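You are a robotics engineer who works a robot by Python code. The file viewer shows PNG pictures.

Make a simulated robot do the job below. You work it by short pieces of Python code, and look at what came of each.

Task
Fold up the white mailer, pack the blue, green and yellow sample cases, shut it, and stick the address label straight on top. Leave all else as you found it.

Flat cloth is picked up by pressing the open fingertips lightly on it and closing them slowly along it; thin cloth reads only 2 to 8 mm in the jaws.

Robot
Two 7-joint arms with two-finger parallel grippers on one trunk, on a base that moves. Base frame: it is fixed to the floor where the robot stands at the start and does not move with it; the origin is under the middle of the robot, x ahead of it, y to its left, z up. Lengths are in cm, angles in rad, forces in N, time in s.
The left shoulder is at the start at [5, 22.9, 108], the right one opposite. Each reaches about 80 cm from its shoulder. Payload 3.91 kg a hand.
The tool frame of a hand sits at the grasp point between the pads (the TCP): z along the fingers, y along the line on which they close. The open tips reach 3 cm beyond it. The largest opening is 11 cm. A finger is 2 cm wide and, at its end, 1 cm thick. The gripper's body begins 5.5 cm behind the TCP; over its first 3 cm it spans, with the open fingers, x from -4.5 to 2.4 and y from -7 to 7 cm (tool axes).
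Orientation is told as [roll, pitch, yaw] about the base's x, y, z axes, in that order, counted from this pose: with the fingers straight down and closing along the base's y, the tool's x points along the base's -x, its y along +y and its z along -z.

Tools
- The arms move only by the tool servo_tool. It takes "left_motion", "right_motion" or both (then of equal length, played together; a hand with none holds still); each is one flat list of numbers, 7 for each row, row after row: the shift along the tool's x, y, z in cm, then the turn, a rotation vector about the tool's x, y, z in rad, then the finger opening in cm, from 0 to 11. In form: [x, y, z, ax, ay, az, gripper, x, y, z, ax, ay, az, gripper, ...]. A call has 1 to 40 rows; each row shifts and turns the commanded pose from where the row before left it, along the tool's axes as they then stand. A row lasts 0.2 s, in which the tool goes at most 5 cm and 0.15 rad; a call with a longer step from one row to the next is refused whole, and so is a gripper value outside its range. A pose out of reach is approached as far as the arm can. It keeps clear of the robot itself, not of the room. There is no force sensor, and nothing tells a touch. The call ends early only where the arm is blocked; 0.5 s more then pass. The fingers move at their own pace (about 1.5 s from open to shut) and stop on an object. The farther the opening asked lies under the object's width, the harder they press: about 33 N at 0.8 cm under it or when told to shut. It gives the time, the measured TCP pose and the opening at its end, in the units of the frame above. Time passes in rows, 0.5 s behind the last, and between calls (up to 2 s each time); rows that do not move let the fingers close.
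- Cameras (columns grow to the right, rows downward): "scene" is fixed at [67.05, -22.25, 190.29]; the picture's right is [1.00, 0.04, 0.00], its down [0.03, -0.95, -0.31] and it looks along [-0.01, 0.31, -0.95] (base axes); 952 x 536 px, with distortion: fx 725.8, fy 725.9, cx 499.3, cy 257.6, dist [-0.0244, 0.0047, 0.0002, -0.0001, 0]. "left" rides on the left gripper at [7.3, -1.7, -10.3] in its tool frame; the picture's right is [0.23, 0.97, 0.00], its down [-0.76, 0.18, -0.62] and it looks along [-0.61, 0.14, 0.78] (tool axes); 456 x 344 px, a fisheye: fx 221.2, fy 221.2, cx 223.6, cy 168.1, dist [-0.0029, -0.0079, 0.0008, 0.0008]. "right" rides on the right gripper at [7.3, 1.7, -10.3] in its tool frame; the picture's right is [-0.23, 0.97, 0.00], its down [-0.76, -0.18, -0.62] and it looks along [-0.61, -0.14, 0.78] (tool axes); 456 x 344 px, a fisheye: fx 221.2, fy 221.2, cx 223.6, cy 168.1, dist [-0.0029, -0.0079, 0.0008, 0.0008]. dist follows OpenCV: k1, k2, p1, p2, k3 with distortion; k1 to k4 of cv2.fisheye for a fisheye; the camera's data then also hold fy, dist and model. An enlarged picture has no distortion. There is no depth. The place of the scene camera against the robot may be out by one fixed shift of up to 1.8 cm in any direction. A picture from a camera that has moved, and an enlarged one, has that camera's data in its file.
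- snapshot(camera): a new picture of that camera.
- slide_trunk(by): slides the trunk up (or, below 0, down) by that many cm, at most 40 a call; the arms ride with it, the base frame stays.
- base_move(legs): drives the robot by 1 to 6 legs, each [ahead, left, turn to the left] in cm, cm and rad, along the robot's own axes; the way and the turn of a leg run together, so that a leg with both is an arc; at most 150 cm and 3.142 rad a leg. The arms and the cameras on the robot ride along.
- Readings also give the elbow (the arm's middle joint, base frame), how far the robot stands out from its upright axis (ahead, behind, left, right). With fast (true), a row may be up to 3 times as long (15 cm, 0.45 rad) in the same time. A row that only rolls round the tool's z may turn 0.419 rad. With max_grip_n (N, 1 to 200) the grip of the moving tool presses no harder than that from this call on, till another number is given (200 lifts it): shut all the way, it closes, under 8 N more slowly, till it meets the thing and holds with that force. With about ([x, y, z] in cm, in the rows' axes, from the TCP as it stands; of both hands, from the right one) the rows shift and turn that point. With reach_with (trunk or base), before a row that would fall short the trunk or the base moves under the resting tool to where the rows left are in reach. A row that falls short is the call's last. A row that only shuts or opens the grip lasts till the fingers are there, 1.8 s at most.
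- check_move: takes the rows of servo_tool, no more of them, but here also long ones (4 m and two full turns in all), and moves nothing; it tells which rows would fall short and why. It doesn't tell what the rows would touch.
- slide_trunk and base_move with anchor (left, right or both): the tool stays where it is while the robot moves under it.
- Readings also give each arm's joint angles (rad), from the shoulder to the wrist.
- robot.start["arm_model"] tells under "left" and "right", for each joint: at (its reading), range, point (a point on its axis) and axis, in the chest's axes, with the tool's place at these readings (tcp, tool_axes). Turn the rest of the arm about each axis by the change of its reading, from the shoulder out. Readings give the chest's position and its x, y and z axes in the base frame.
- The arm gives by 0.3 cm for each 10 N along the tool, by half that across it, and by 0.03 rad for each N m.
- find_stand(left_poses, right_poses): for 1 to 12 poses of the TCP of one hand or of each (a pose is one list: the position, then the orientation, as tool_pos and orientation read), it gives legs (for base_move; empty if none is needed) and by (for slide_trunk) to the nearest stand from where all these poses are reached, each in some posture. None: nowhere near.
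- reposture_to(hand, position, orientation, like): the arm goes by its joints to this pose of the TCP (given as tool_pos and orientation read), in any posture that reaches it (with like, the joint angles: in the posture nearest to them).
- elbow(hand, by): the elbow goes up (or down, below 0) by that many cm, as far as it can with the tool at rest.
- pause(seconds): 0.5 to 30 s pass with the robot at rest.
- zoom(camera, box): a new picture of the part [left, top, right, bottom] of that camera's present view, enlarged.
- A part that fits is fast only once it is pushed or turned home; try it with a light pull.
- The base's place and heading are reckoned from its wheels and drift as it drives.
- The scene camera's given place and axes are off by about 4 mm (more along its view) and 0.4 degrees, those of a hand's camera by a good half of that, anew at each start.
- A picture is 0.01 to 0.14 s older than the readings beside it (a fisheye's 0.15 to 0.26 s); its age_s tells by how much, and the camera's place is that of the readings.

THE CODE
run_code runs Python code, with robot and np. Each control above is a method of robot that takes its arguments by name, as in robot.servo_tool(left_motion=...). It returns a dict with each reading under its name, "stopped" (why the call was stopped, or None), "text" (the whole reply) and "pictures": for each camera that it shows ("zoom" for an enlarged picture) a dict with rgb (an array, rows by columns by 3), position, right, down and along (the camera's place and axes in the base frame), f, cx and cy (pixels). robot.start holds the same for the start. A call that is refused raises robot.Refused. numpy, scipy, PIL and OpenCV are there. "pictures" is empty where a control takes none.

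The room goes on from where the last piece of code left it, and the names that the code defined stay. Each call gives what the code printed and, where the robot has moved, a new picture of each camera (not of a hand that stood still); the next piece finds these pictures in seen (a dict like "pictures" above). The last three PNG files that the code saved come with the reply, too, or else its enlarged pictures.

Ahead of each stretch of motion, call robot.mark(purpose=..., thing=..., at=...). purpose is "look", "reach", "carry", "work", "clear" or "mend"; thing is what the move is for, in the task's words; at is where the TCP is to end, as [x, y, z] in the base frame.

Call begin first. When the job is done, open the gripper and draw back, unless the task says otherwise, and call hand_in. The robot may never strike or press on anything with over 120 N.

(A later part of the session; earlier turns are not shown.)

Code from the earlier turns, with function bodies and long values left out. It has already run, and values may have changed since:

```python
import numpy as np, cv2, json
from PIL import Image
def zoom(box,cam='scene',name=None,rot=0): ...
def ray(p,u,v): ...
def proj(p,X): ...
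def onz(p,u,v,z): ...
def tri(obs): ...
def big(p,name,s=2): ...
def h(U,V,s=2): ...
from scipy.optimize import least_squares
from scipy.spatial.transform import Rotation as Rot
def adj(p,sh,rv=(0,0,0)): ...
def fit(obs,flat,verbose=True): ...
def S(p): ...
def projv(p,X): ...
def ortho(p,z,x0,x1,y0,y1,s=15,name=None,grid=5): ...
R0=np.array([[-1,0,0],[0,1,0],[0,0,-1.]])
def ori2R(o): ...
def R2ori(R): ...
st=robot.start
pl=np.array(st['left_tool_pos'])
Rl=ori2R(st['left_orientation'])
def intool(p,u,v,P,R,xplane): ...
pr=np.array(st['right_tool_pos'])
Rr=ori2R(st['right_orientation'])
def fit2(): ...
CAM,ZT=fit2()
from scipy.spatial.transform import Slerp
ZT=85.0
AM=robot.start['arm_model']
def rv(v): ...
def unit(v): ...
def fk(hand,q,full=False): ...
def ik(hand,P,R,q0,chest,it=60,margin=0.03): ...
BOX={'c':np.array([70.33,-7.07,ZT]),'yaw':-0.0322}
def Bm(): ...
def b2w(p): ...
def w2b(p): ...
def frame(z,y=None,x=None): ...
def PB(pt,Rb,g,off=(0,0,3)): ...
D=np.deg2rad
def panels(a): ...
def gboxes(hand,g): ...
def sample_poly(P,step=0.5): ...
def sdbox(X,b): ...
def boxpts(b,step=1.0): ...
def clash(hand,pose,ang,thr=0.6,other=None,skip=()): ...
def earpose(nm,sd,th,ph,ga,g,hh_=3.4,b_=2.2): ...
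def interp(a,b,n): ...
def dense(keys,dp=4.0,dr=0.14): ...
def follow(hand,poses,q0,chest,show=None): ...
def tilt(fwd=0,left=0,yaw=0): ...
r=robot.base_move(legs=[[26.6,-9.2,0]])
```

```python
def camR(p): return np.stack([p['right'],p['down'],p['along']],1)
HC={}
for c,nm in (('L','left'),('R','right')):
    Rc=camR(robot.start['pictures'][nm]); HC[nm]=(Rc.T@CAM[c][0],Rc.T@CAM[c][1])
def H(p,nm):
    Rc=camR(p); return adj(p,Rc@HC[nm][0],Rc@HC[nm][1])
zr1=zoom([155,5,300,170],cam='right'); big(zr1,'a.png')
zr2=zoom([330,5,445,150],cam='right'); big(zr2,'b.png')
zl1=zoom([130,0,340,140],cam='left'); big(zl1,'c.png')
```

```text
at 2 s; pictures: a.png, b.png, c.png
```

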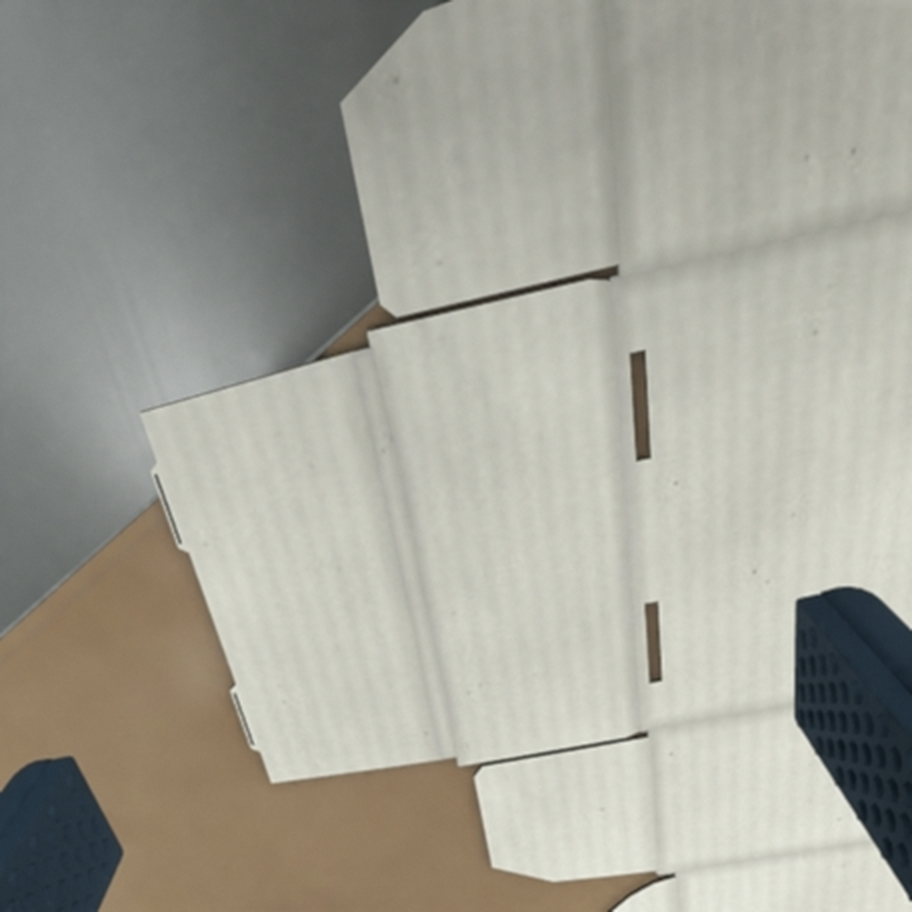

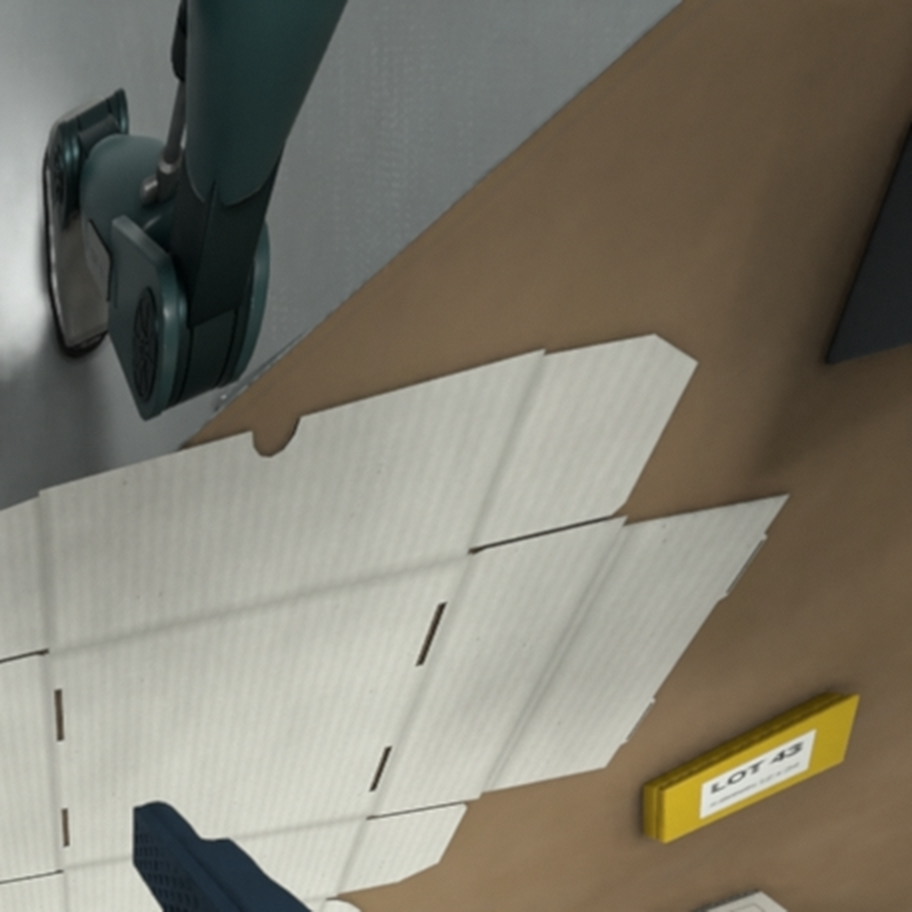

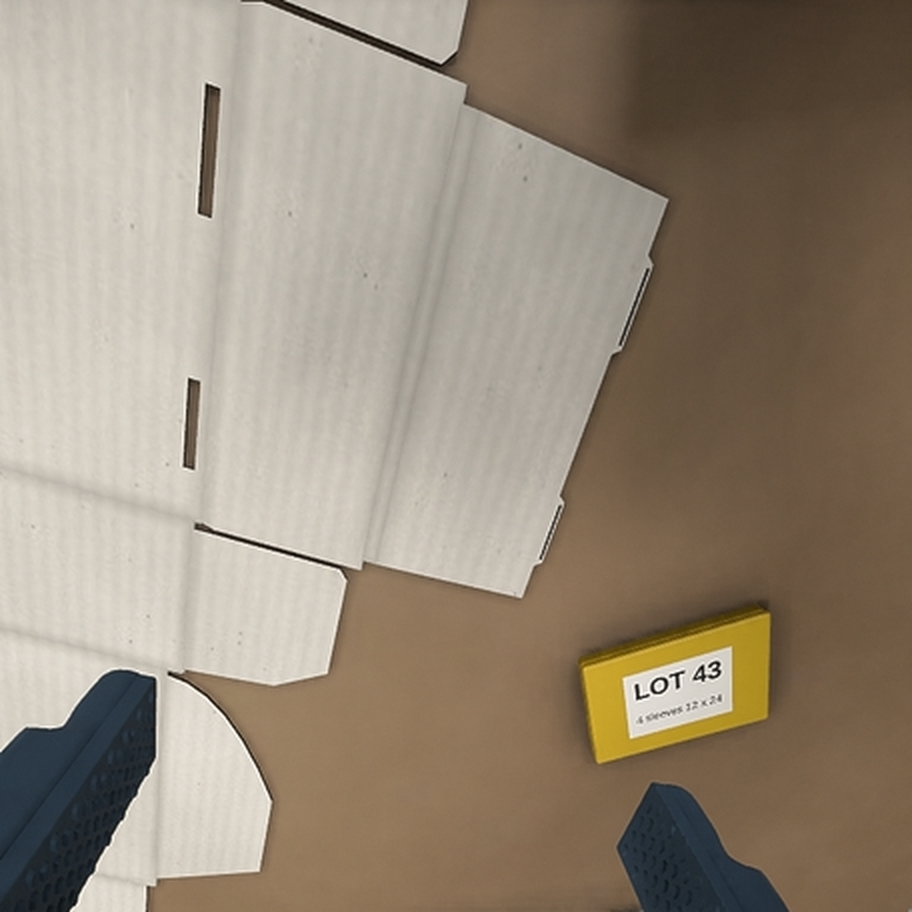

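```python
k_=0.996
ob3=[('right',zr1,(340,104),(-12.75,-18.3)),('right',zr1,(140,412),(-6.85,-26.39)),('right',zr1,(271,783),(6.85,-26.39)),('right',zr1,(367,331),(-7.56,-18.82)),('right',zr1,(457,766),(7.56,-18.82)),('right',zr1,(492,868),(12.75,-18.3)),('right',zr1,(630,352),(-5.48,-11.2)),
('right',zr2,(697,362),(-12.75,18.3)),('right',zr2,(789,494),(-6.85,26.39)),('right',zr2,(607,767),(6.85,26.39)),('right',zr2,(545,350),(-14.55,11.35)),('right',zr2,(439,863),(12.75,18.3)),('right',zr2,(39,491),(-14.55,-11.35)),
('left',zl1,(669,200),(-6.85,26.39)),('left',zl1,(522,598),(6.85,26.39)),('left',zl1,(467,85),(-7.56,18.82)),('left',zl1,(361,570),(7.56,18.82)),('left',zl1,(328,673),(12.75,18.3)),('left',zl1,(273,801),(20.93,16.7)),('left',zl1,(260,871),(26.18,16.7))]
def fitbox(ob,x0=(70.3,-7,-0.03,85.2),usek=True):
    def res(x):
        r=[]
        for nm,p,uv,(u,v) in ob:
            X=np.array([x[0],x[1],x[3]])+rv([0,0,x[2]])@np.array([u,v,0])*k_
            o_,d=ray(H(p,nm),*h(*uv)); r+=list((X-o_)-d*((X-o_)@d))
        return np.array(r)
    s=least_squares(res,x0); return s.x,np.linalg.norm(s.fun.reshape(-1,3),axis=1)
for sel in (ob3,[o for o in ob3 if o[0]=='right'],[o for o in ob3 if o[0]=='left']):
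    x,e=fitbox(sel); print(x.round(4).tolist(),e)
print(tri([(H(zr2,'right'),*h(789,494)),(H(zl1,'left'),*h(669,200))]))
print(tri([(H(zr2,'right'),*h(607,767)),(H(zl1,'left'),*h(522,598))]))
print('yellow')
for a,b in [((660,790),(581,663)),((859,696),(771,612)),((845,760),(768,717)),((664,842),(598,763))]:
    print(tri([(H(zr2,'right'),*h(*a)),(H(zl1,'left'),*h(*b))]))
```

```text
[69.9602, -7.2305, -0.0347, 85.3097] [0.06 0.04 0.07 0.09 0.15 0.11 0.04 0.03 0.06 0.13 0.07 0.15 0.06 0.07 0.03 0.09 0.09 0.13 0.16 0.14]
[69.975, -7.2979, -0.0367, 85.3804] [0.03 0.08 0.04 0.03 0.07 0.01 0.02 0.03 0.03 0.08 0.05 0.07 0.04]
[69.9433, -7.1355, -0.0352, 85.1395] [0.01 0.04 0.02 0.02 0.02 0.03 0.01]
(array([64.1 , 19.34, 85.27]), [0.026300114518654338, 0.026300114518659386])
(array([77.69, 18.77, 85.44]), [0.06173015813301982, 0.06173015813302895])
yellow
(array([79.79, 22.29, 86.3 ]), [0.14171174370007444, 0.14171174370010012])
(array([75.58, 29.61, 86.63]), [0.1195823043456589, 0.11958230434565366])
(array([80.13, 32.32, 86.66]), [0.048449424527062676, 0.04844942452704131])
(array([84.53, 25.23, 86.4 ]), [0.06205276630404091, 0.06205276630405781])
at 2 s; pictures: none, as the robot has not moved
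```

```python
CAM0=dict(CAM)
DR={'yaw':-0.003,'from':np.array([70.33,-7.07,0]),'to':np.array([69.96,-7.23,0.03])}
def S(p):
    q=adj(p,*CAM0['S']); R=rv([0,0,DR['yaw']])
    q['position']=R@(q['position']-DR['from'])+DR['to']
    for k in ('right','down','along'): q[k]=R@q[k]
    return q
BOX['c']=np.array([69.96,-7.23,85.05]); BOX['yaw']=-0.035
last=r
def meas(hand,rr=None):
    rr=rr or last
    return (np.array(rr[hand+'_tool_pos']),ori2R(rr[hand+'_orientation']),rr[hand+'_width'])
CMD={hd:(meas(hd)[0],meas(hd)[1],11.0) for hd in ('left','right')}
def rows(start,poses):
    out=[]; a=start
    for b in poses:
        out+=list(a[1].T@(b[0]-a[0]))+list(Rot.from_matrix(a[1].T@b[1]).as_rotvec())+[float(np.clip(b[2],0,11))]; a=b
    return [float(x) for x in out]
def cost(a,b,dp,dr,dg=1.6):
    w=Rot.from_matrix(a[1].T@b[1]).magnitude()
    return max(np.linalg.norm(b[0]-a[0])/dp,w/dr,abs(b[2]-a[2])/dg,1e-6)
def chaikin(keys,maxcut=3.0,it=2):
    for _ in range(it):
        out=[keys[0]]
        for i in range(1,len(keys)-1):
            for nb in (keys[i-1],keys[i+1]):
                t=min(0.25,maxcut/max(np.linalg.norm(nb[0]-keys[i][0]),1e-6)); out.append(lerp(keys[i],nb,t))
        keys=out+[keys[-1]]
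    return keys
def lerp(a,b,t):
    return (a[0]+(b[0]-a[0])*t,a[1]@rv(Rot.from_matrix(a[1].T@b[1]).as_rotvec()*t),a[2]+(b[2]-a[2])*t)
def path(keys,dp=4.0,dr=0.13,n=None,rnd=0,ease=True):
    """rows' poses through the keys (first key = start)"""
    if rnd: keys=chaikin(keys,rnd)
    c=np.r_[0,np.cumsum([cost(a,b,dp,dr) for a,b in zip(keys[:-1],keys[1:])])]
    m=max(1,int(np.ceil(c[-1]+(1.2 if ease else 0)))); n=max(n or 0,m)
    w=np.ones(n)
    if ease and n>=4: w[0]=0.6; w[-1]=0.45; w[-2]=0.85
    s=np.cumsum(w)/w.sum()*c[-1]; out=[]
    for x in s:
        i=min(len(keys)-2,np.searchsorted(c,x,side='right')-1); out.append(lerp(keys[i],keys[i+1],min(1,(x-c[i])/(c[i+1]-c[i]))))
    return out
def report():
    for hd in ('left','right'):
        m=meas(hd); c_=CMD[hd]
        print(hd,'tip(box)',w2b(m[0]+m[1][:,2]*3),'err(box)',Bm().T@(m[0]-c_[0]),'rot err',(Rot.from_matrix(m[1]@c_[1].T).as_rotvec()*1000).round(0),'g',m[2],'q',np.array(last[hd+'_joint angles']))
    print('t',last['time'],'stopped',last['stopped'],'chest',last['chest position'])
def go(L=None,R=None,quiet=False,**kw):
    global last
    n=max(len(L or []),len(R or [])); P={}
    for hd,ps in (('left',L),('right',R)):
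        if ps: P[hd]=list(ps)+[ps[-1]]*(n-len(ps))
    for i in range(0,n,40):
        a={hd+'_motion':rows(CMD[hd],ps[i:i+40]) for hd,ps in P.items()}
        last=robot.servo_tool(**a,**kw)
        for hd,ps in P.items(): CMD[hd]=ps[i:i+40][-1]
        if last['stopped']:
            print(last['text']); break
    if not quiet: report()
    return last
def chk(L=None,R=None):
    for hd,ps in (('left',L),('right',R)):
        if ps:
            k=max(1,int(np.ceil(len(ps)/40))); q=ps[k-1::k]
            if q[-1] is not ps[-1]: q=q[:39]+[ps[-1]]
            print(hd,len(ps),robot.check_move(**{hd+'_motion':rows(CMD[hd],q)})['text'])
def mark(purpose,thing,pose): robot.mark(purpose=purpose,thing=thing,at=[round(float(x),1) for x in pose[0]])
def lowpt(Rb,g):
    c=[np.array([sx*1.0,sy*(g/2+0.8),3.0]) for sx in (-1,1) for sy in (-1,1)]
    return min((Rb@(p-[0,0,3]))[2] for p in c)
def holdpose(u,v,Rb,w,g=0): return PB((u,v,w-lowpt(Rb,g)),Rb,g)
RL1=tilt(40,15)
Lp=path([CMD['left'],holdpose(-1,5,RL1,6),holdpose(0,4,RL1,1.0)],rnd=3,n=22)
Rv=tilt(0,-3,180)   # hand leans 3 deg to the right
def padpose(u,v,w,Rb,g,side): return PB((u,v,w),Rb,g,off=(0,side*g/2,3))
print(Rv.round(2))
Rp=path([CMD['right'],PB((2,-16.5,14),tilt(0,0,-90),9),padpose(10.6,-18.9,5,Rv,7,1),padpose(10.6,-18.9,0.8,Rv,7,1)],rnd=3,dr=0.149)
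print(len(Lp),len(Rp)); chk(Lp,Rp)
for i in range(0,len(Rp),3): print(i,clash('right',Rp[i],{},other=Lp[min(i,len(Lp)-1)]))
print(clash('left',Lp[-1],{'B':120}),clash('left',Lp[-1],{'B':130}))
```

```text
[[ 1.   -0.    0.  ]
 [-0.   -1.    0.05]
 [-0.   -0.05 -1.  ]]
22 24
left 22 every row is in reach
right 24 every row is in reach
0 []
3 []
6 []
9 []
12 []
15 []
18 []
21 []
[] [('rear', 'lid', -0.3), ('wrist', 'lid', 0.44), ('wrist', 'tuck', 0.43)]
at 2 s; pictures: scene
```

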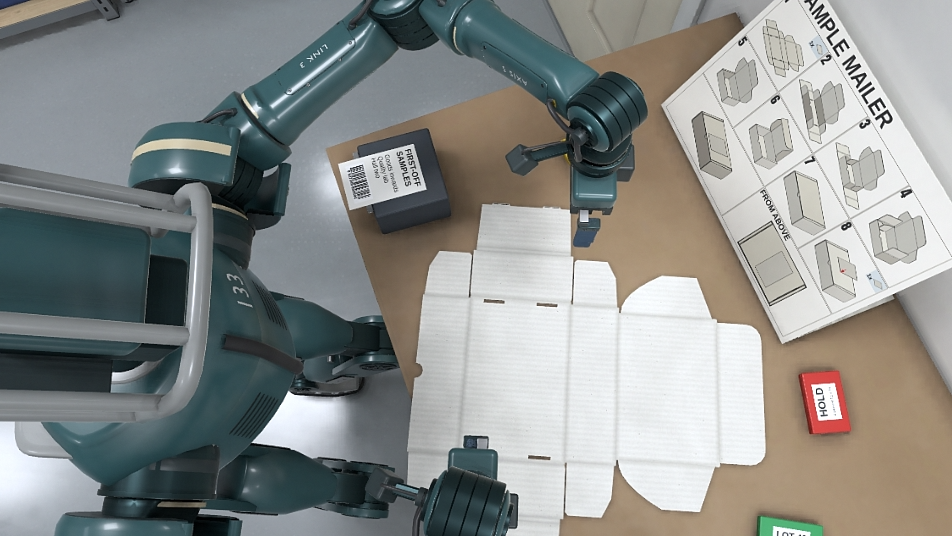

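```python
Lp=path([CMD['left'],holdpose(-2,5,RL1,6),holdpose(-1.5,4,RL1,0.9)],rnd=3,n=24)
mark('reach','white mailer',Rp[-1])
go(Lp,Rp)
zz=zoom([150,60,330,220],cam='right'); big(zz,'a.png')
```

```text
left tip(box) [-1.41  4.01  1.54] err(box) [ 0.09 -0.01 -0.15] rot err [2. 1. 5.] g 0.0 q [ 1.56  0.67 -1.76  2.37 -2.45  1.35 -1.32]
right tip(box) [ 10.71 -15.46   0.94] err(box) [ 0.11 -0.06 -0.04] rot err [ 4. -0. -4.] g 6.94 q [ 1.77  0.5  -1.89  1.4  -1.32  1.34  0.88]
t 7.4 stopped None chest [26.53, -8.93, 108.1]
at 7 s; pictures: scene, right, left, a.png
```

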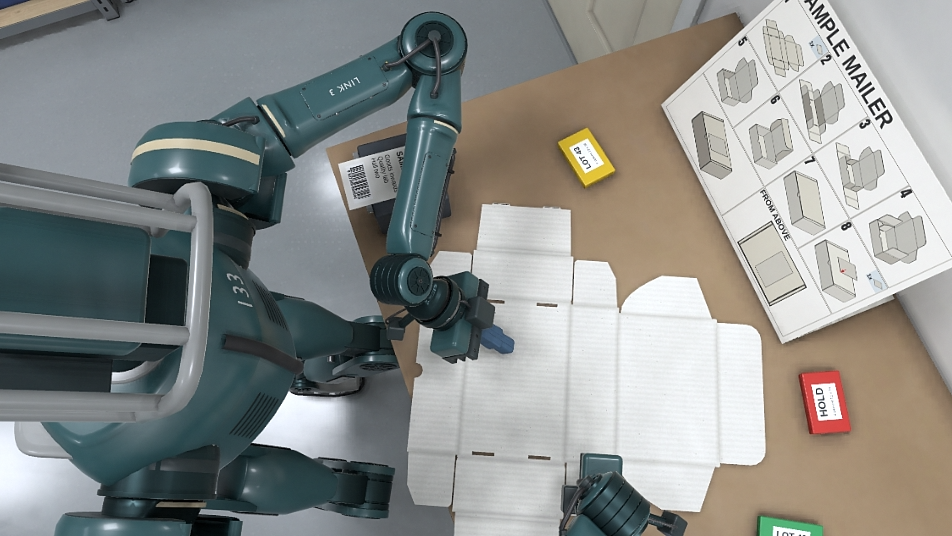

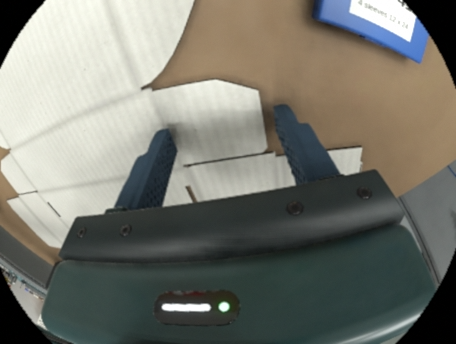

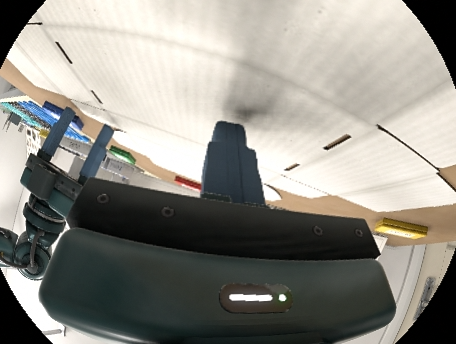

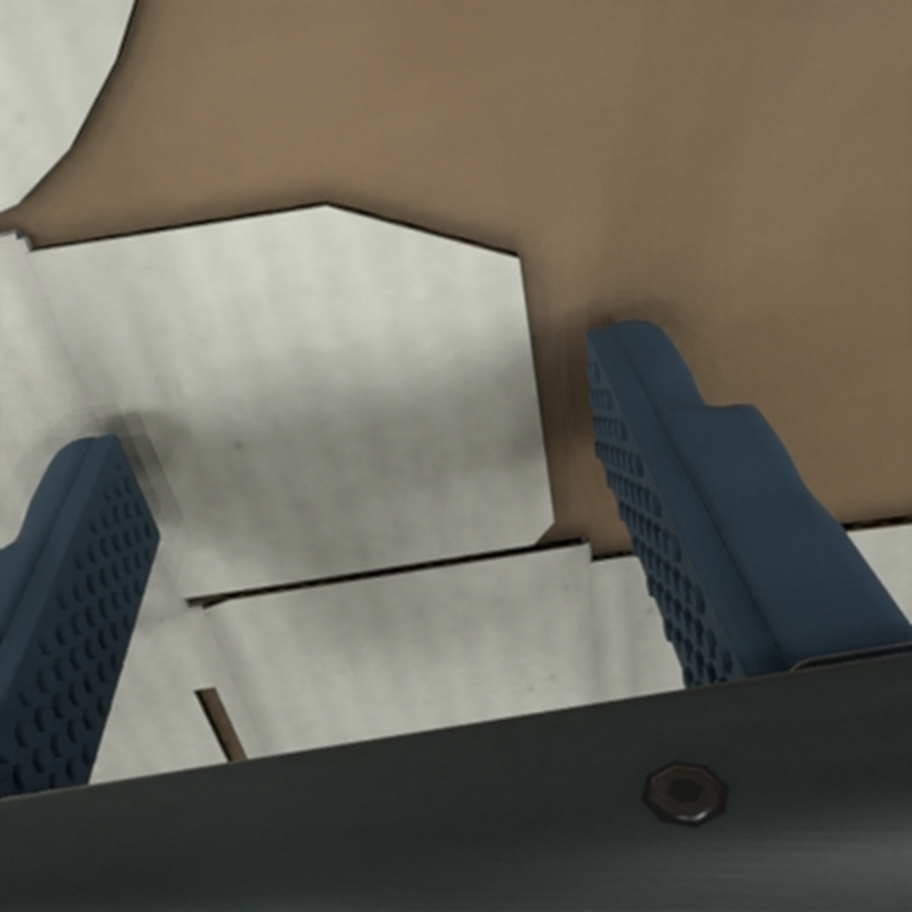

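```python
ob4=[('right',zz,(328,206),(14.03,-15.83)),('right',zz,(519,259),(12.75,-18.3)),('right',zz,(554,522),(8.16,-18.32)),('right',zz,(588,544),(7.56,-18.82)),('right',zz,(33,250),(14.34,-11.36)),('right',zz,(215,688),(5.48,-11.19))]
x,e=fitbox(ob4); print(x.round(3).tolist(),e, w2b([*(np.array([x[0],x[1]])+(rv([0,0,x[2]])@np.array([10.5,-18.3,0])*k_)[:2]),x[3]]))
mark('work','white mailer',holdpose(-1.5,4,RL1,-0.2))
Lp=path([CMD['left'],holdpose(-1.5,4,RL1,-0.2)],n=4)
Rp=path([CMD['right'],padpose(10.5,-18.7,0.05,Rv,7,1)],n=4)
go(Lp,Rp)
zz=zoom([230,70,320,160],cam='right'); big(zz,'a.png')
zl=zoom([0,90,130,200],cam='left'); big(zl,'b.png')
```

```text
[70.075, -6.992, -0.037, 85.228] [0.03 0.01 0.02 0.01 0.05 0.04] [ 10.53 -18.     0.18]
left tip(box) [-1.39  4.09  1.03] err(box) [0.09 0.07 0.43] rot err [ 2. -8.  7.] g 0.0 q [ 1.54  0.67 -1.78  2.36 -2.48  1.34 -1.31]
right tip(box) [ 10.49 -15.2    0.47] err(box) [-0.01 -0.01  0.24] rot err [ 4. -0. -3.] g 6.94 q [ 1.76  0.5  -1.89  1.41 -1.33  1.33  0.89]
t 8.4 stopped None chest [26.48, -8.92, 108.11]
at 8 s; pictures: scene, right, left, a.png, b.png
```

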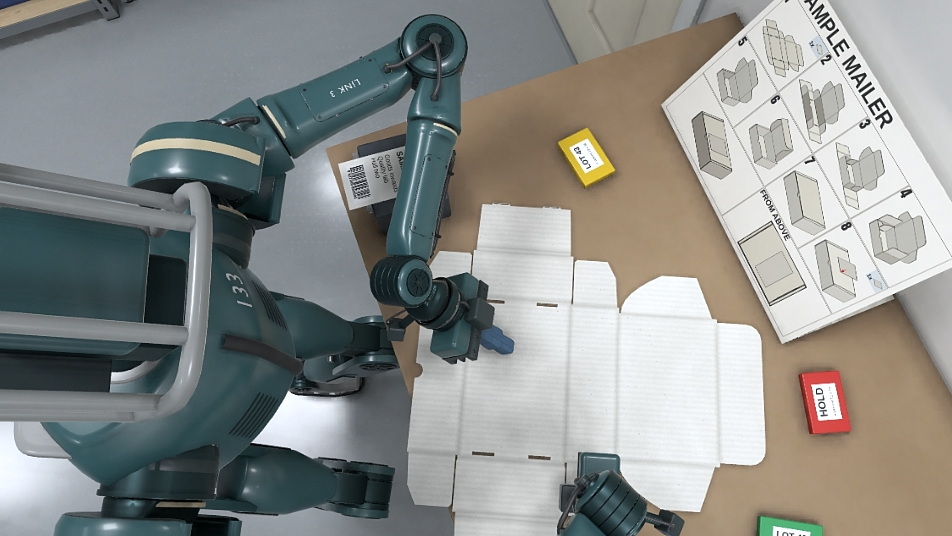

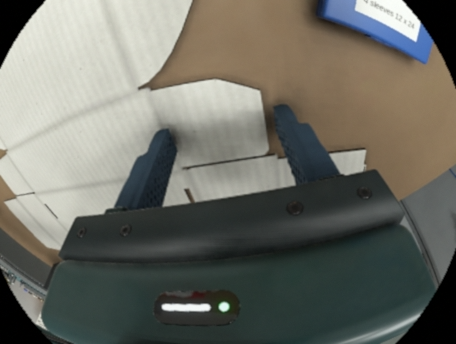

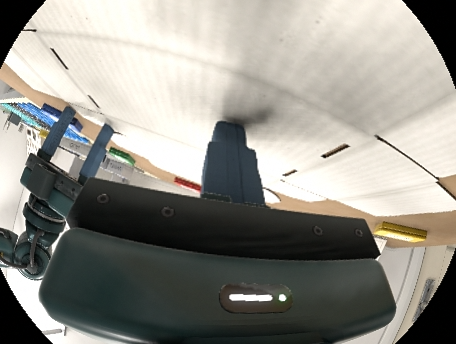

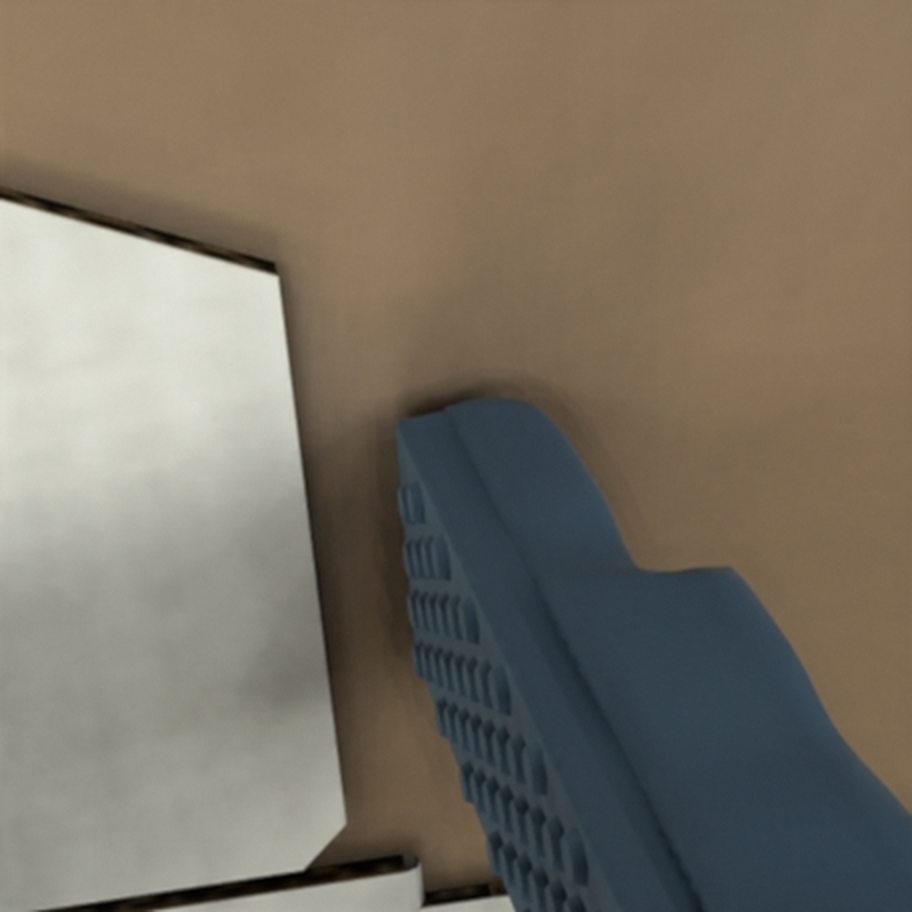

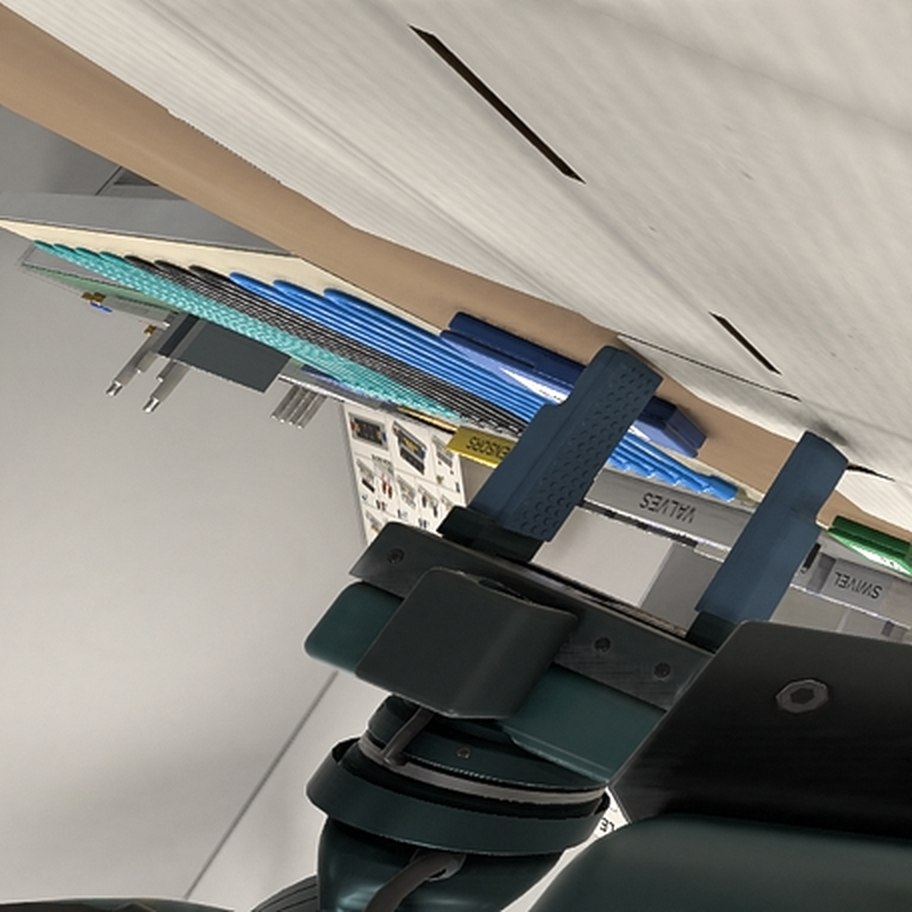

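```python
s_=robot.snapshot(camera='right'); print(s_['text']); print(s_.keys())
zz=zoom([150,60,330,220],cam='right'); big(zz,'a.png'); print(zz['position'], meas('right')[0]+meas('right')[1]@np.array([7.3,1.7,-10.3]))
```

```text
taken
dict_keys(['stopped', 'text', 'taken', 'pictures'])
[ 87.26 -25.49  98.61] [ 87.12 -25.51  98.71]
at 8 s; pictures: a.png
```

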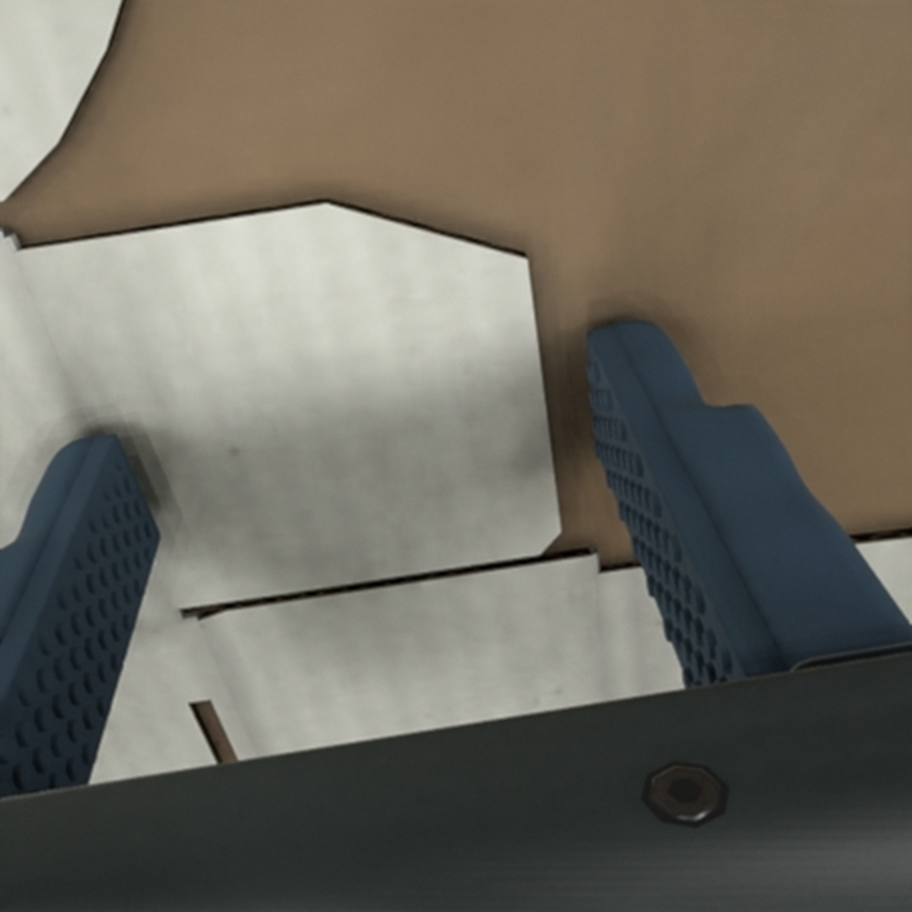

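```python
ob5=[('right',zz,(328,202),(14.03,-15.83)),('right',zz,(526,259),(12.75,-18.3)),('right',zz,(561,531),(8.16,-18.32)),('right',zz,(596,554),(7.56,-18.82)),('right',zz,(20,249),(14.34,-11.36)),('right',zz,(211,702),(5.48,-11.19))]
x,e=fitbox(ob5); print(x.round(3).tolist(),e)
Rc=camR(zz); Rct=np.array([[-0.2258,0.9742,0],[-0.7618,-0.1775,-0.623],[-0.6072,-0.1397,0.7821]]).T
Rt=Rc@Rct.T; Pt=zz['position']-Rt@np.array([7.32,1.75,-10.32])
for s in (1,-1): print('pad tip',w2b(Pt+Rt@np.array([0,s*3.47,3])))
print('board top w',x[3]-BOX['c'][2])
```

```text
[70.067, -6.924, -0.035, 85.23] [0.03 0.02 0.03 0.01 0.06 0.06]
pad tip [ 10.61 -18.61   0.16]
pad tip [ 10.63 -11.68   0.55]
board top w 0.18048734937566735
at 8 s; pictures: none, as the robot has not moved
```

```python
BOX['c']=np.array([70.07,-6.96,85.05]); BOX['yaw']=-0.036
def shift(p,d,g=None): return (p[0]+Bm()@np.array(d,float),p[1],p[2] if g is None else g)
a=shift(CMD['right'],(0,0,-0.17)); b=shift(a,(0,0,0),4.4)
mark('work','white mailer',b)
go(R=[a,a,b],max_grip_n=4)
zz=zoom([150,60,330,220],cam='right'); big(zz,'a.png')
```

```text
left tip(box) [-1.51  3.86  1.03] err(box) [0.08 0.1  0.43] rot err [ 6. -6.  8.] g 0.0 q [ 1.54  0.67 -1.78  2.36 -2.48  1.34 -1.31]
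right tip(box) [ 10.67 -15.7    0.27] err(box) [ 0.23 -0.2   0.21] rot err [-11.  -7.  -5.] g 4.92 q [ 1.76  0.49 -1.9   1.41 -1.34  1.33  0.89]
t 13.9 stopped None chest [26.49, -8.95, 108.09]
at 14 s; pictures: scene, right, a.png
```

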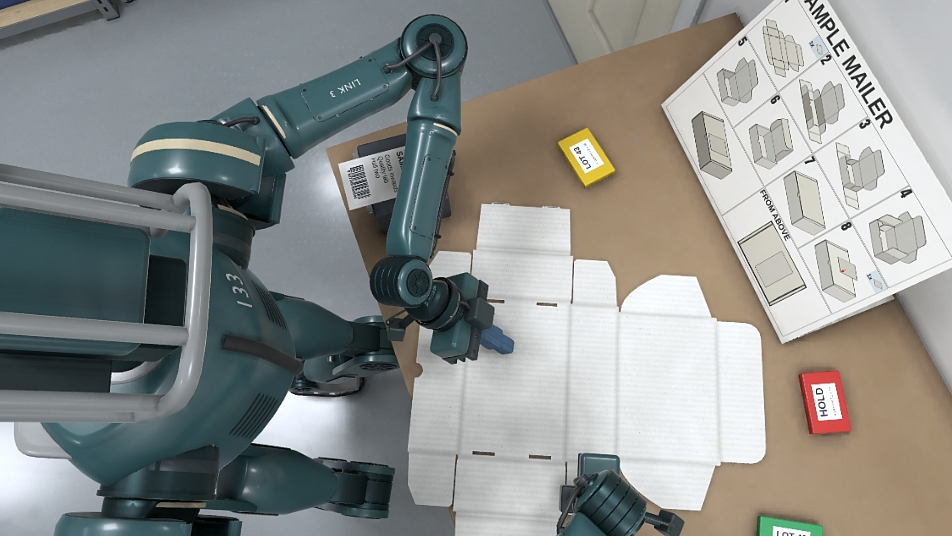

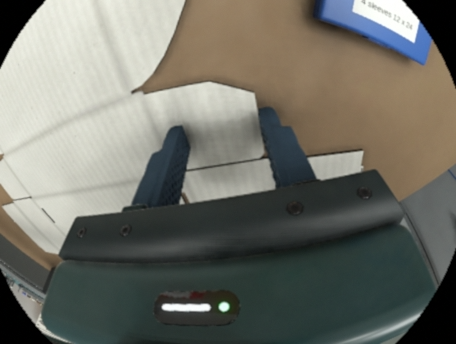

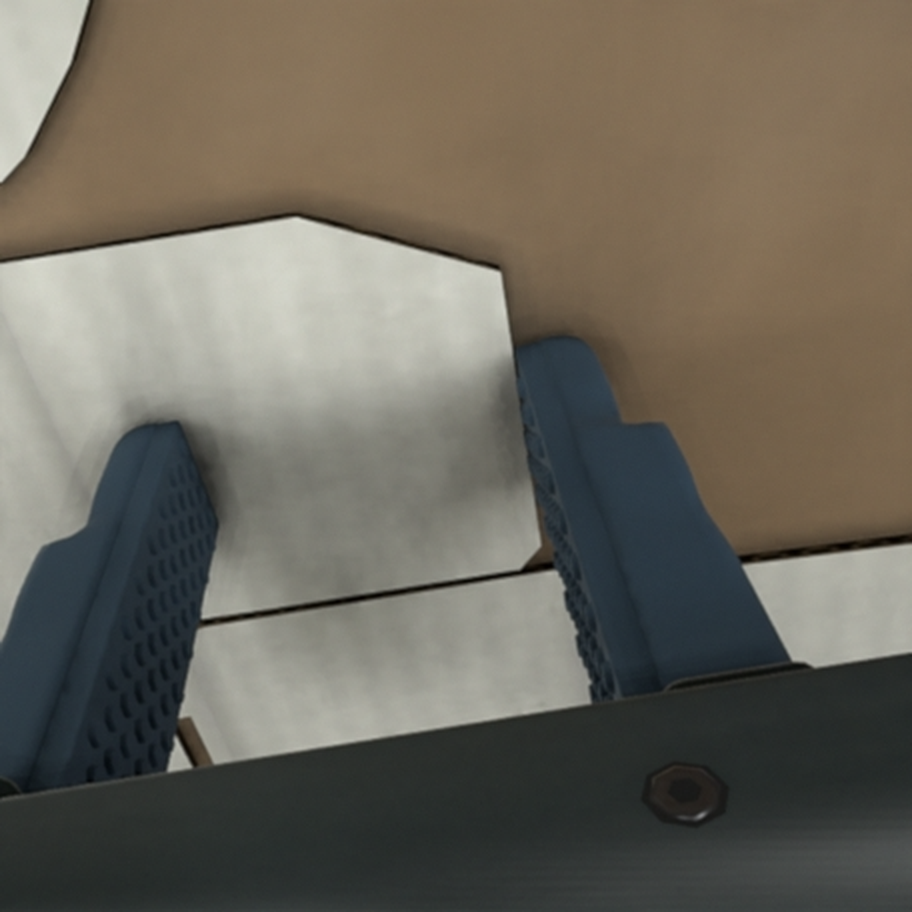

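```python
def edgepose(ph,psi,g,inter=0.55,dw=-0.1):
    return padpose(10.45,-11.3-6.9*np.cos(D(ph))+inter,dw+6.9*np.sin(D(ph)),tilt(0,-psi,180),g,1)
ks=[edgepose(ph,psi,4.4) for ph,psi in [(2,3),(5,3.5),(9,5),(13,7),(18,10),(23,13)]]
print(w2b(CMD['right'][0]),w2b(ks[0][0]))
mark('work','white mailer',ks[-1])
go(R=ks)
zz=zoom([150,40,330,220],cam='right'); big(zz,'a.png')
```

```text
[ 10.42 -15.63   3.06] [ 10.45 -15.61   3.25]
left tip(box) [-1.53  3.94  0.92] err(box) [0.06 0.18 0.32] rot err [ 6. -6.  8.] g 0.0 q [ 1.54  0.67 -1.78  2.36 -2.48  1.34 -1.31]
right tip(box) [ 10.44 -15.02   3.3 ] err(box) [-0.01 -0.05  0.22] rot err [-4.  1. -2.] g 4.81 q [ 1.75  0.58 -1.8   1.43 -1.24  1.3   0.82]
t 16.1 stopped None chest [26.48, -8.91, 108.09]
at 16 s; pictures: scene, right, a.png
```

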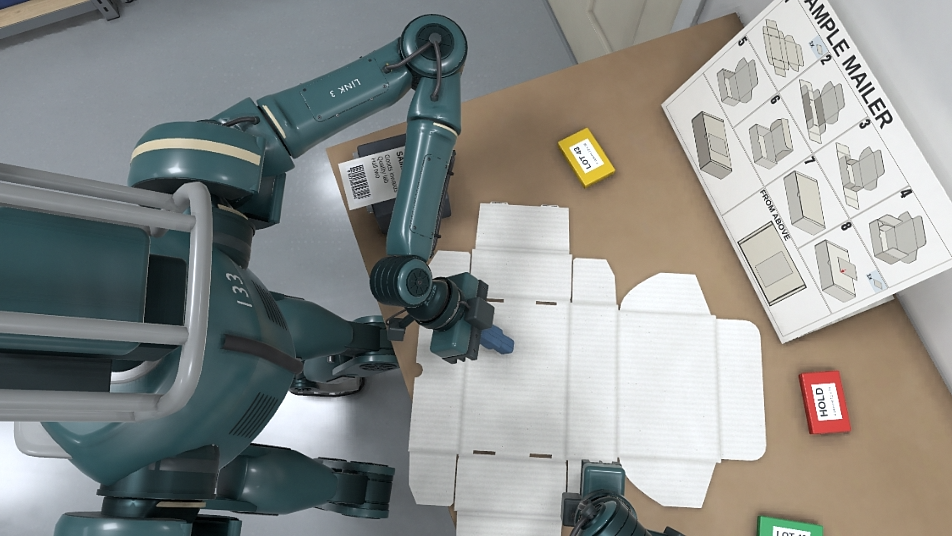

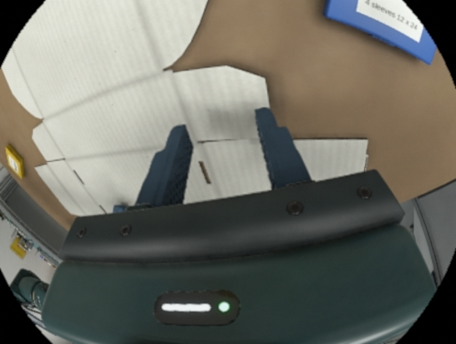

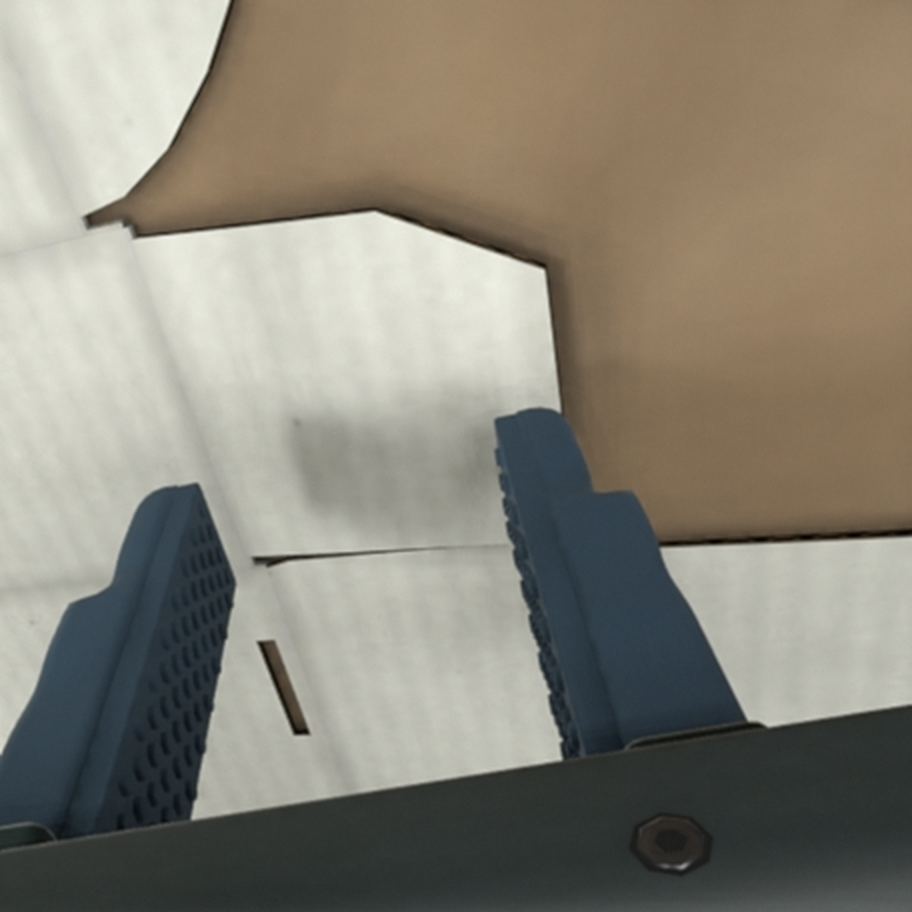

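```python
zl=zoom([20,100,130,190],cam='left'); big(zl,'a.png')
zs=zoom([400,270,780,536]); Image.fromarray(zs['rgb']).save('b.png')
zr=zoom([180,30,400,190],cam='right'); big(zr,'c.png')
```

```text
at 16 s; pictures: a.png, b.png, c.png
```

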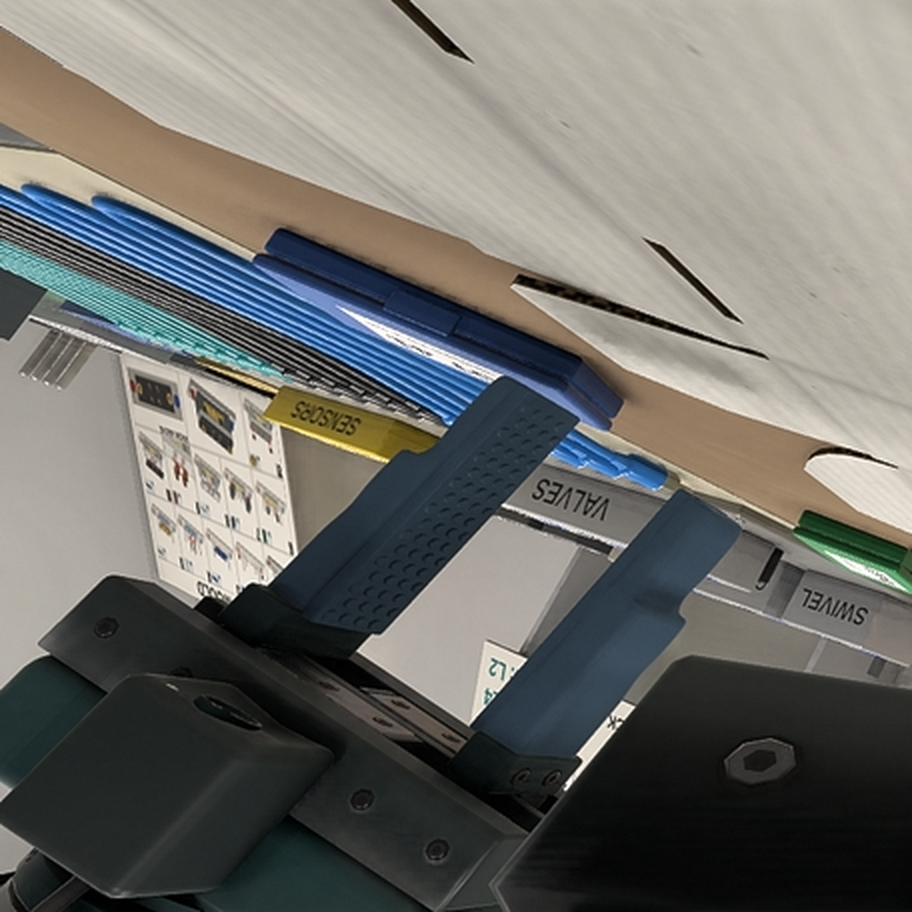

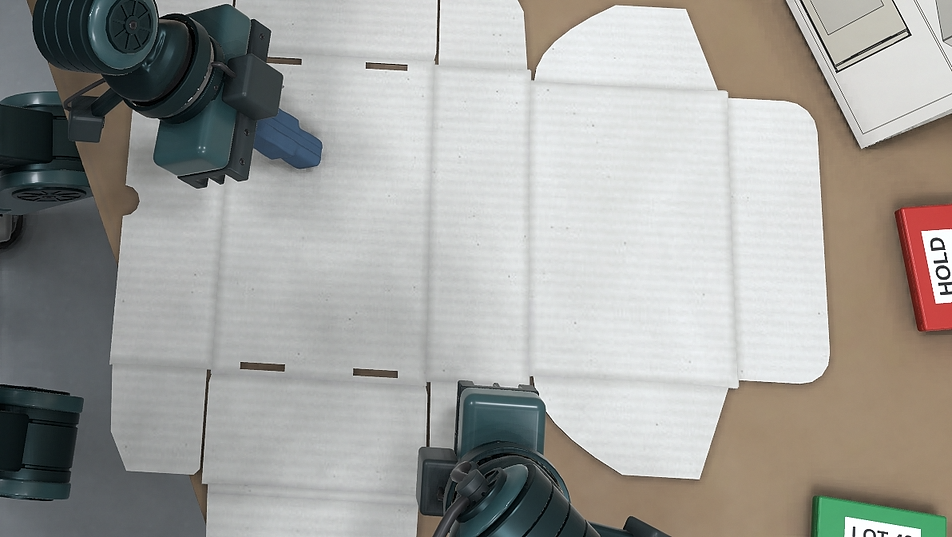

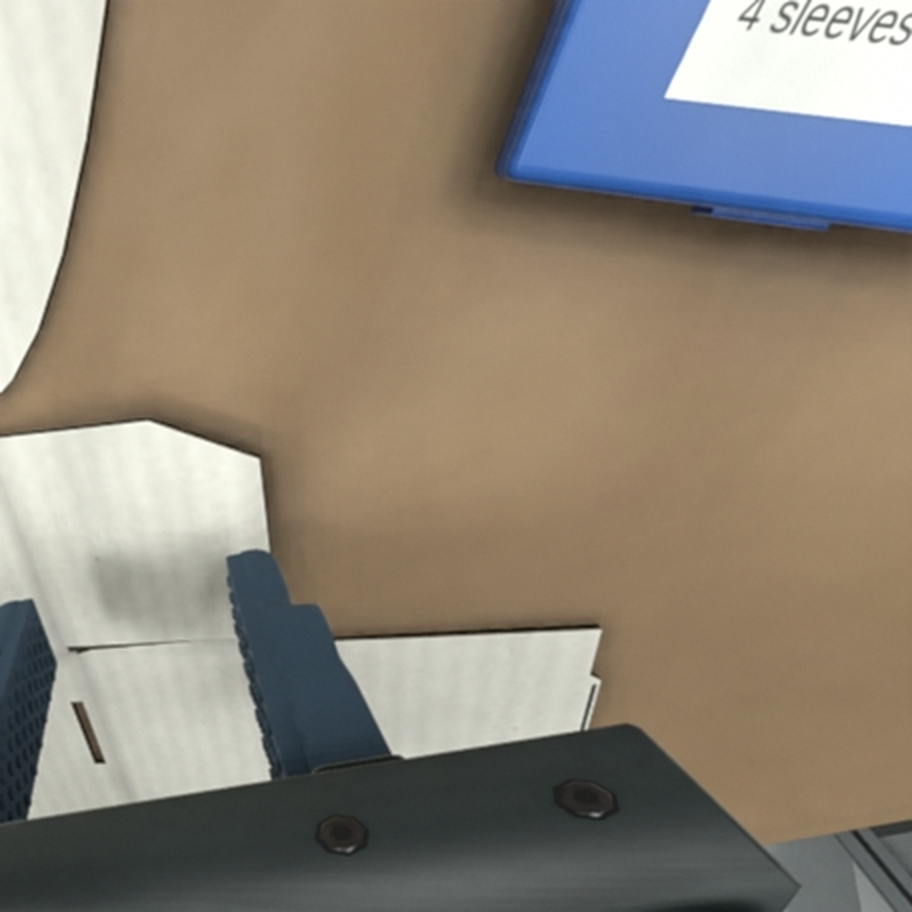

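```python
def cam(p,nm): return S(p) if nm=='scene' else H(p,nm)
def fitgen(ob,free,ang=None,fitpose=True,fitz=False,show=True):
    """ob: (camname,pic,(u,v) px,spec); spec=(panel,index) or (u,v) on base"""
    ang=dict(ang or {})
    def pt(a,sp):
        if isinstance(sp[0],str): return panels(a)[sp[0]][sp[1]]+np.array([0,0,0.08])
        return np.array([sp[0]*k_,sp[1]*k_,0.18]) if len(sp)==2 else np.array(sp,float)
    def res(x):
        a=dict(ang); a.update(dict(zip(free,x[4:]))); r=[]
        for nm,p,uv,sp in ob:
            X=BOX['c']+np.array([x[0],x[1],x[3]])+rv([0,0,BOX['yaw']+x[2]])@pt(a,sp)
            o_,d=ray(cam(p,nm),*uv); r+=list((X-o_)-d*((X-o_)@d))
        w=0.01 if fitpose else 100
        return np.r_[r,x[0]*w,x[1]*w,x[2]*w*10,x[3]*(0.01 if fitz else 100)]
    s=least_squares(res,np.r_[0,0,0,0,[ang.get(k,10) for k in free]]); x=s.x
    c=BOX['c']+np.array([x[0],x[1],x[3]]); yaw=BOX['yaw']+x[2]; a=dict(zip(free,x[4:].round(1).tolist()))
    if show: print('c',c,'yaw %.4f'%yaw,a,'res',np.linalg.norm(s.fun[:-4].reshape(-1,3),axis=1))
    return c,yaw,a
def overlay(p,nm,ang,name,s=1,only=None):
    im=np.array(Image.fromarray(p['rgb']).resize((p['rgb'].shape[1]*s,p['rgb'].shape[0]*s),Image.LANCZOS)); q=cam(p,nm)
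    for k,poly in panels(ang).items():
        if only and k not in only: continue
        for i in range(len(poly)):
            e=poly[i]+(poly[(i+1)%len(poly)]-poly[i])*np.linspace(0,1,12)[:,None]
            X=e@Bm().T+BOX['c']
            if ((X-q['position'])@q['along']).min()<1: continue
            u,v=projv(q,X); P=np.stack([(u+.5)*s-.5,(v+.5)*s-.5],1)
            cv2.polylines(im,[np.round(P*8).astype(np.int32)],False,(255,0,0),1,cv2.LINE_AA,3)
    Image.fromarray(im).save(name)
obS=[('scene',zs,(241,362),(-5.48,-10.72)),('scene',zs,(397,378),(5.48,-11.18)),('scene',zs,(407,65),(5.48,11.21)),('scene',zs,(727,91),(29.09,10.55)),('scene',zs,(700,479),(26.2,-16.68)),('scene',zs,(126,471),(-12.75,-18.3)),('scene',zs,(686,9),(26.18,16.7))]
fitgen(obS,[])
obR=[('right',zz,h(375,210),('eBR',4)),('right',zz,h(545,267),('eBR',3)),('right',zz,h(133,237),('eBR',5)),('right',zz,h(274,641),(5.48,-11.19)),('right',zz,h(309,735),(2.38,-11.19)),('right',zr,h(601,629),(6.85,-26.39)),('left',zl,h(512,287),('eBR',1))]
fitgen(obR,['eBR'],fitz=True);
```

```text
c [69.97 -7.02 85.05] yaw -0.0210 {} res [0.06 0.04 0.03 0.03 0.02 0.01 0.04]
c [70.07 -6.73 85.18] yaw -0.0264 {'eBR': 4.1} res [0.02 0.03 0.05 0.05 0.01 0.03 0.01]
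at 16 s; pictures: none, as the robot has not moved
```

```python
BOX['c']=np.array([70.07,-6.75,85.05]); BOX['yaw']=-0.025
def edgepose(ph,psi,g,inter,ov=0.38,dw=-0.05):
    r_=6.93-inter
    return PB((10.45,-11.3-r_*np.cos(D(ph)),dw+r_*np.sin(D(ph))),tilt(0,-psi,180),g,off=(0,g/2,3-ov))
g=4.0
pre=path([CMD['right'],shift(edgepose(4,10,g,-0.7),(0,0,1.3)),edgepose(4,10,g,-0.55)],dp=1.0,rnd=0.4)
ks=[edgepose(ph,psi,g,it) for ph,psi,it in [(4,10,-0.2),(4,10,0.1),(5.5,11,0.18),(8,13,0.22),(13,18,0.27),(19,24,0.32),(26,31,0.38),(33,36,0.5)]]
fk0=earpose('B','R',0,52,0,2.5,hh_=3.1); fk0=(fk0[0]-fk0[1][:,1]*(2.5-0.5)/2,fk0[1],2.5)   # outer pad stays on the ear
fk1=earpose('B','R',0,52,0,0.55,hh_=3.1)
sl=path([ks[-1],fk0,fk1],dp=1.2)
for p in [pre[-1],ks[1],sl[len(sl)//2],fk1]: print(clash('right',p,{'eBR':52 if p is fk1 else 4},thr=0.3,other=CMD['left']))
mark('mend','white mailer',fk1)
go(R=pre+ks+sl,max_grip_n=200)
zr=zoom([100,0,400,230],cam='right'); big(zr,'a.png')
zl=zoom([10,80,140,200],cam='left'); big(zl,'b.png')
```

```text
[('tip+', 'table', -0.02)]
[('tip+', 'eBR', -0.17), ('tip+', 'table', -0.06)]
[]
[('tip+', 'eBR', 0.17), ('root+', 'eBR', 0.17), ('tip-', 'eBR', 0.17), ('root-', 'eBR', 0.18)]
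left tip(box) [-1.45  3.73  0.92] err(box) [0.09 0.17 0.32] rot err [ 6. -6.  8.] g 0.0 q [ 1.55  0.67 -1.77  2.37 -2.48  1.35 -1.31]
right tip(box) [ 10.51 -12.8    1.88] err(box) [-0.02 -0.16  0.04] rot err [ 5. -1.  2.] g 0.51 q [ 1.55  0.72 -1.66  1.43 -1.01  1.06  0.54]
t 20.2 stopped None chest [26.57, -8.99, 107.95]
at 20 s; pictures: scene, right, a.png, b.png
```

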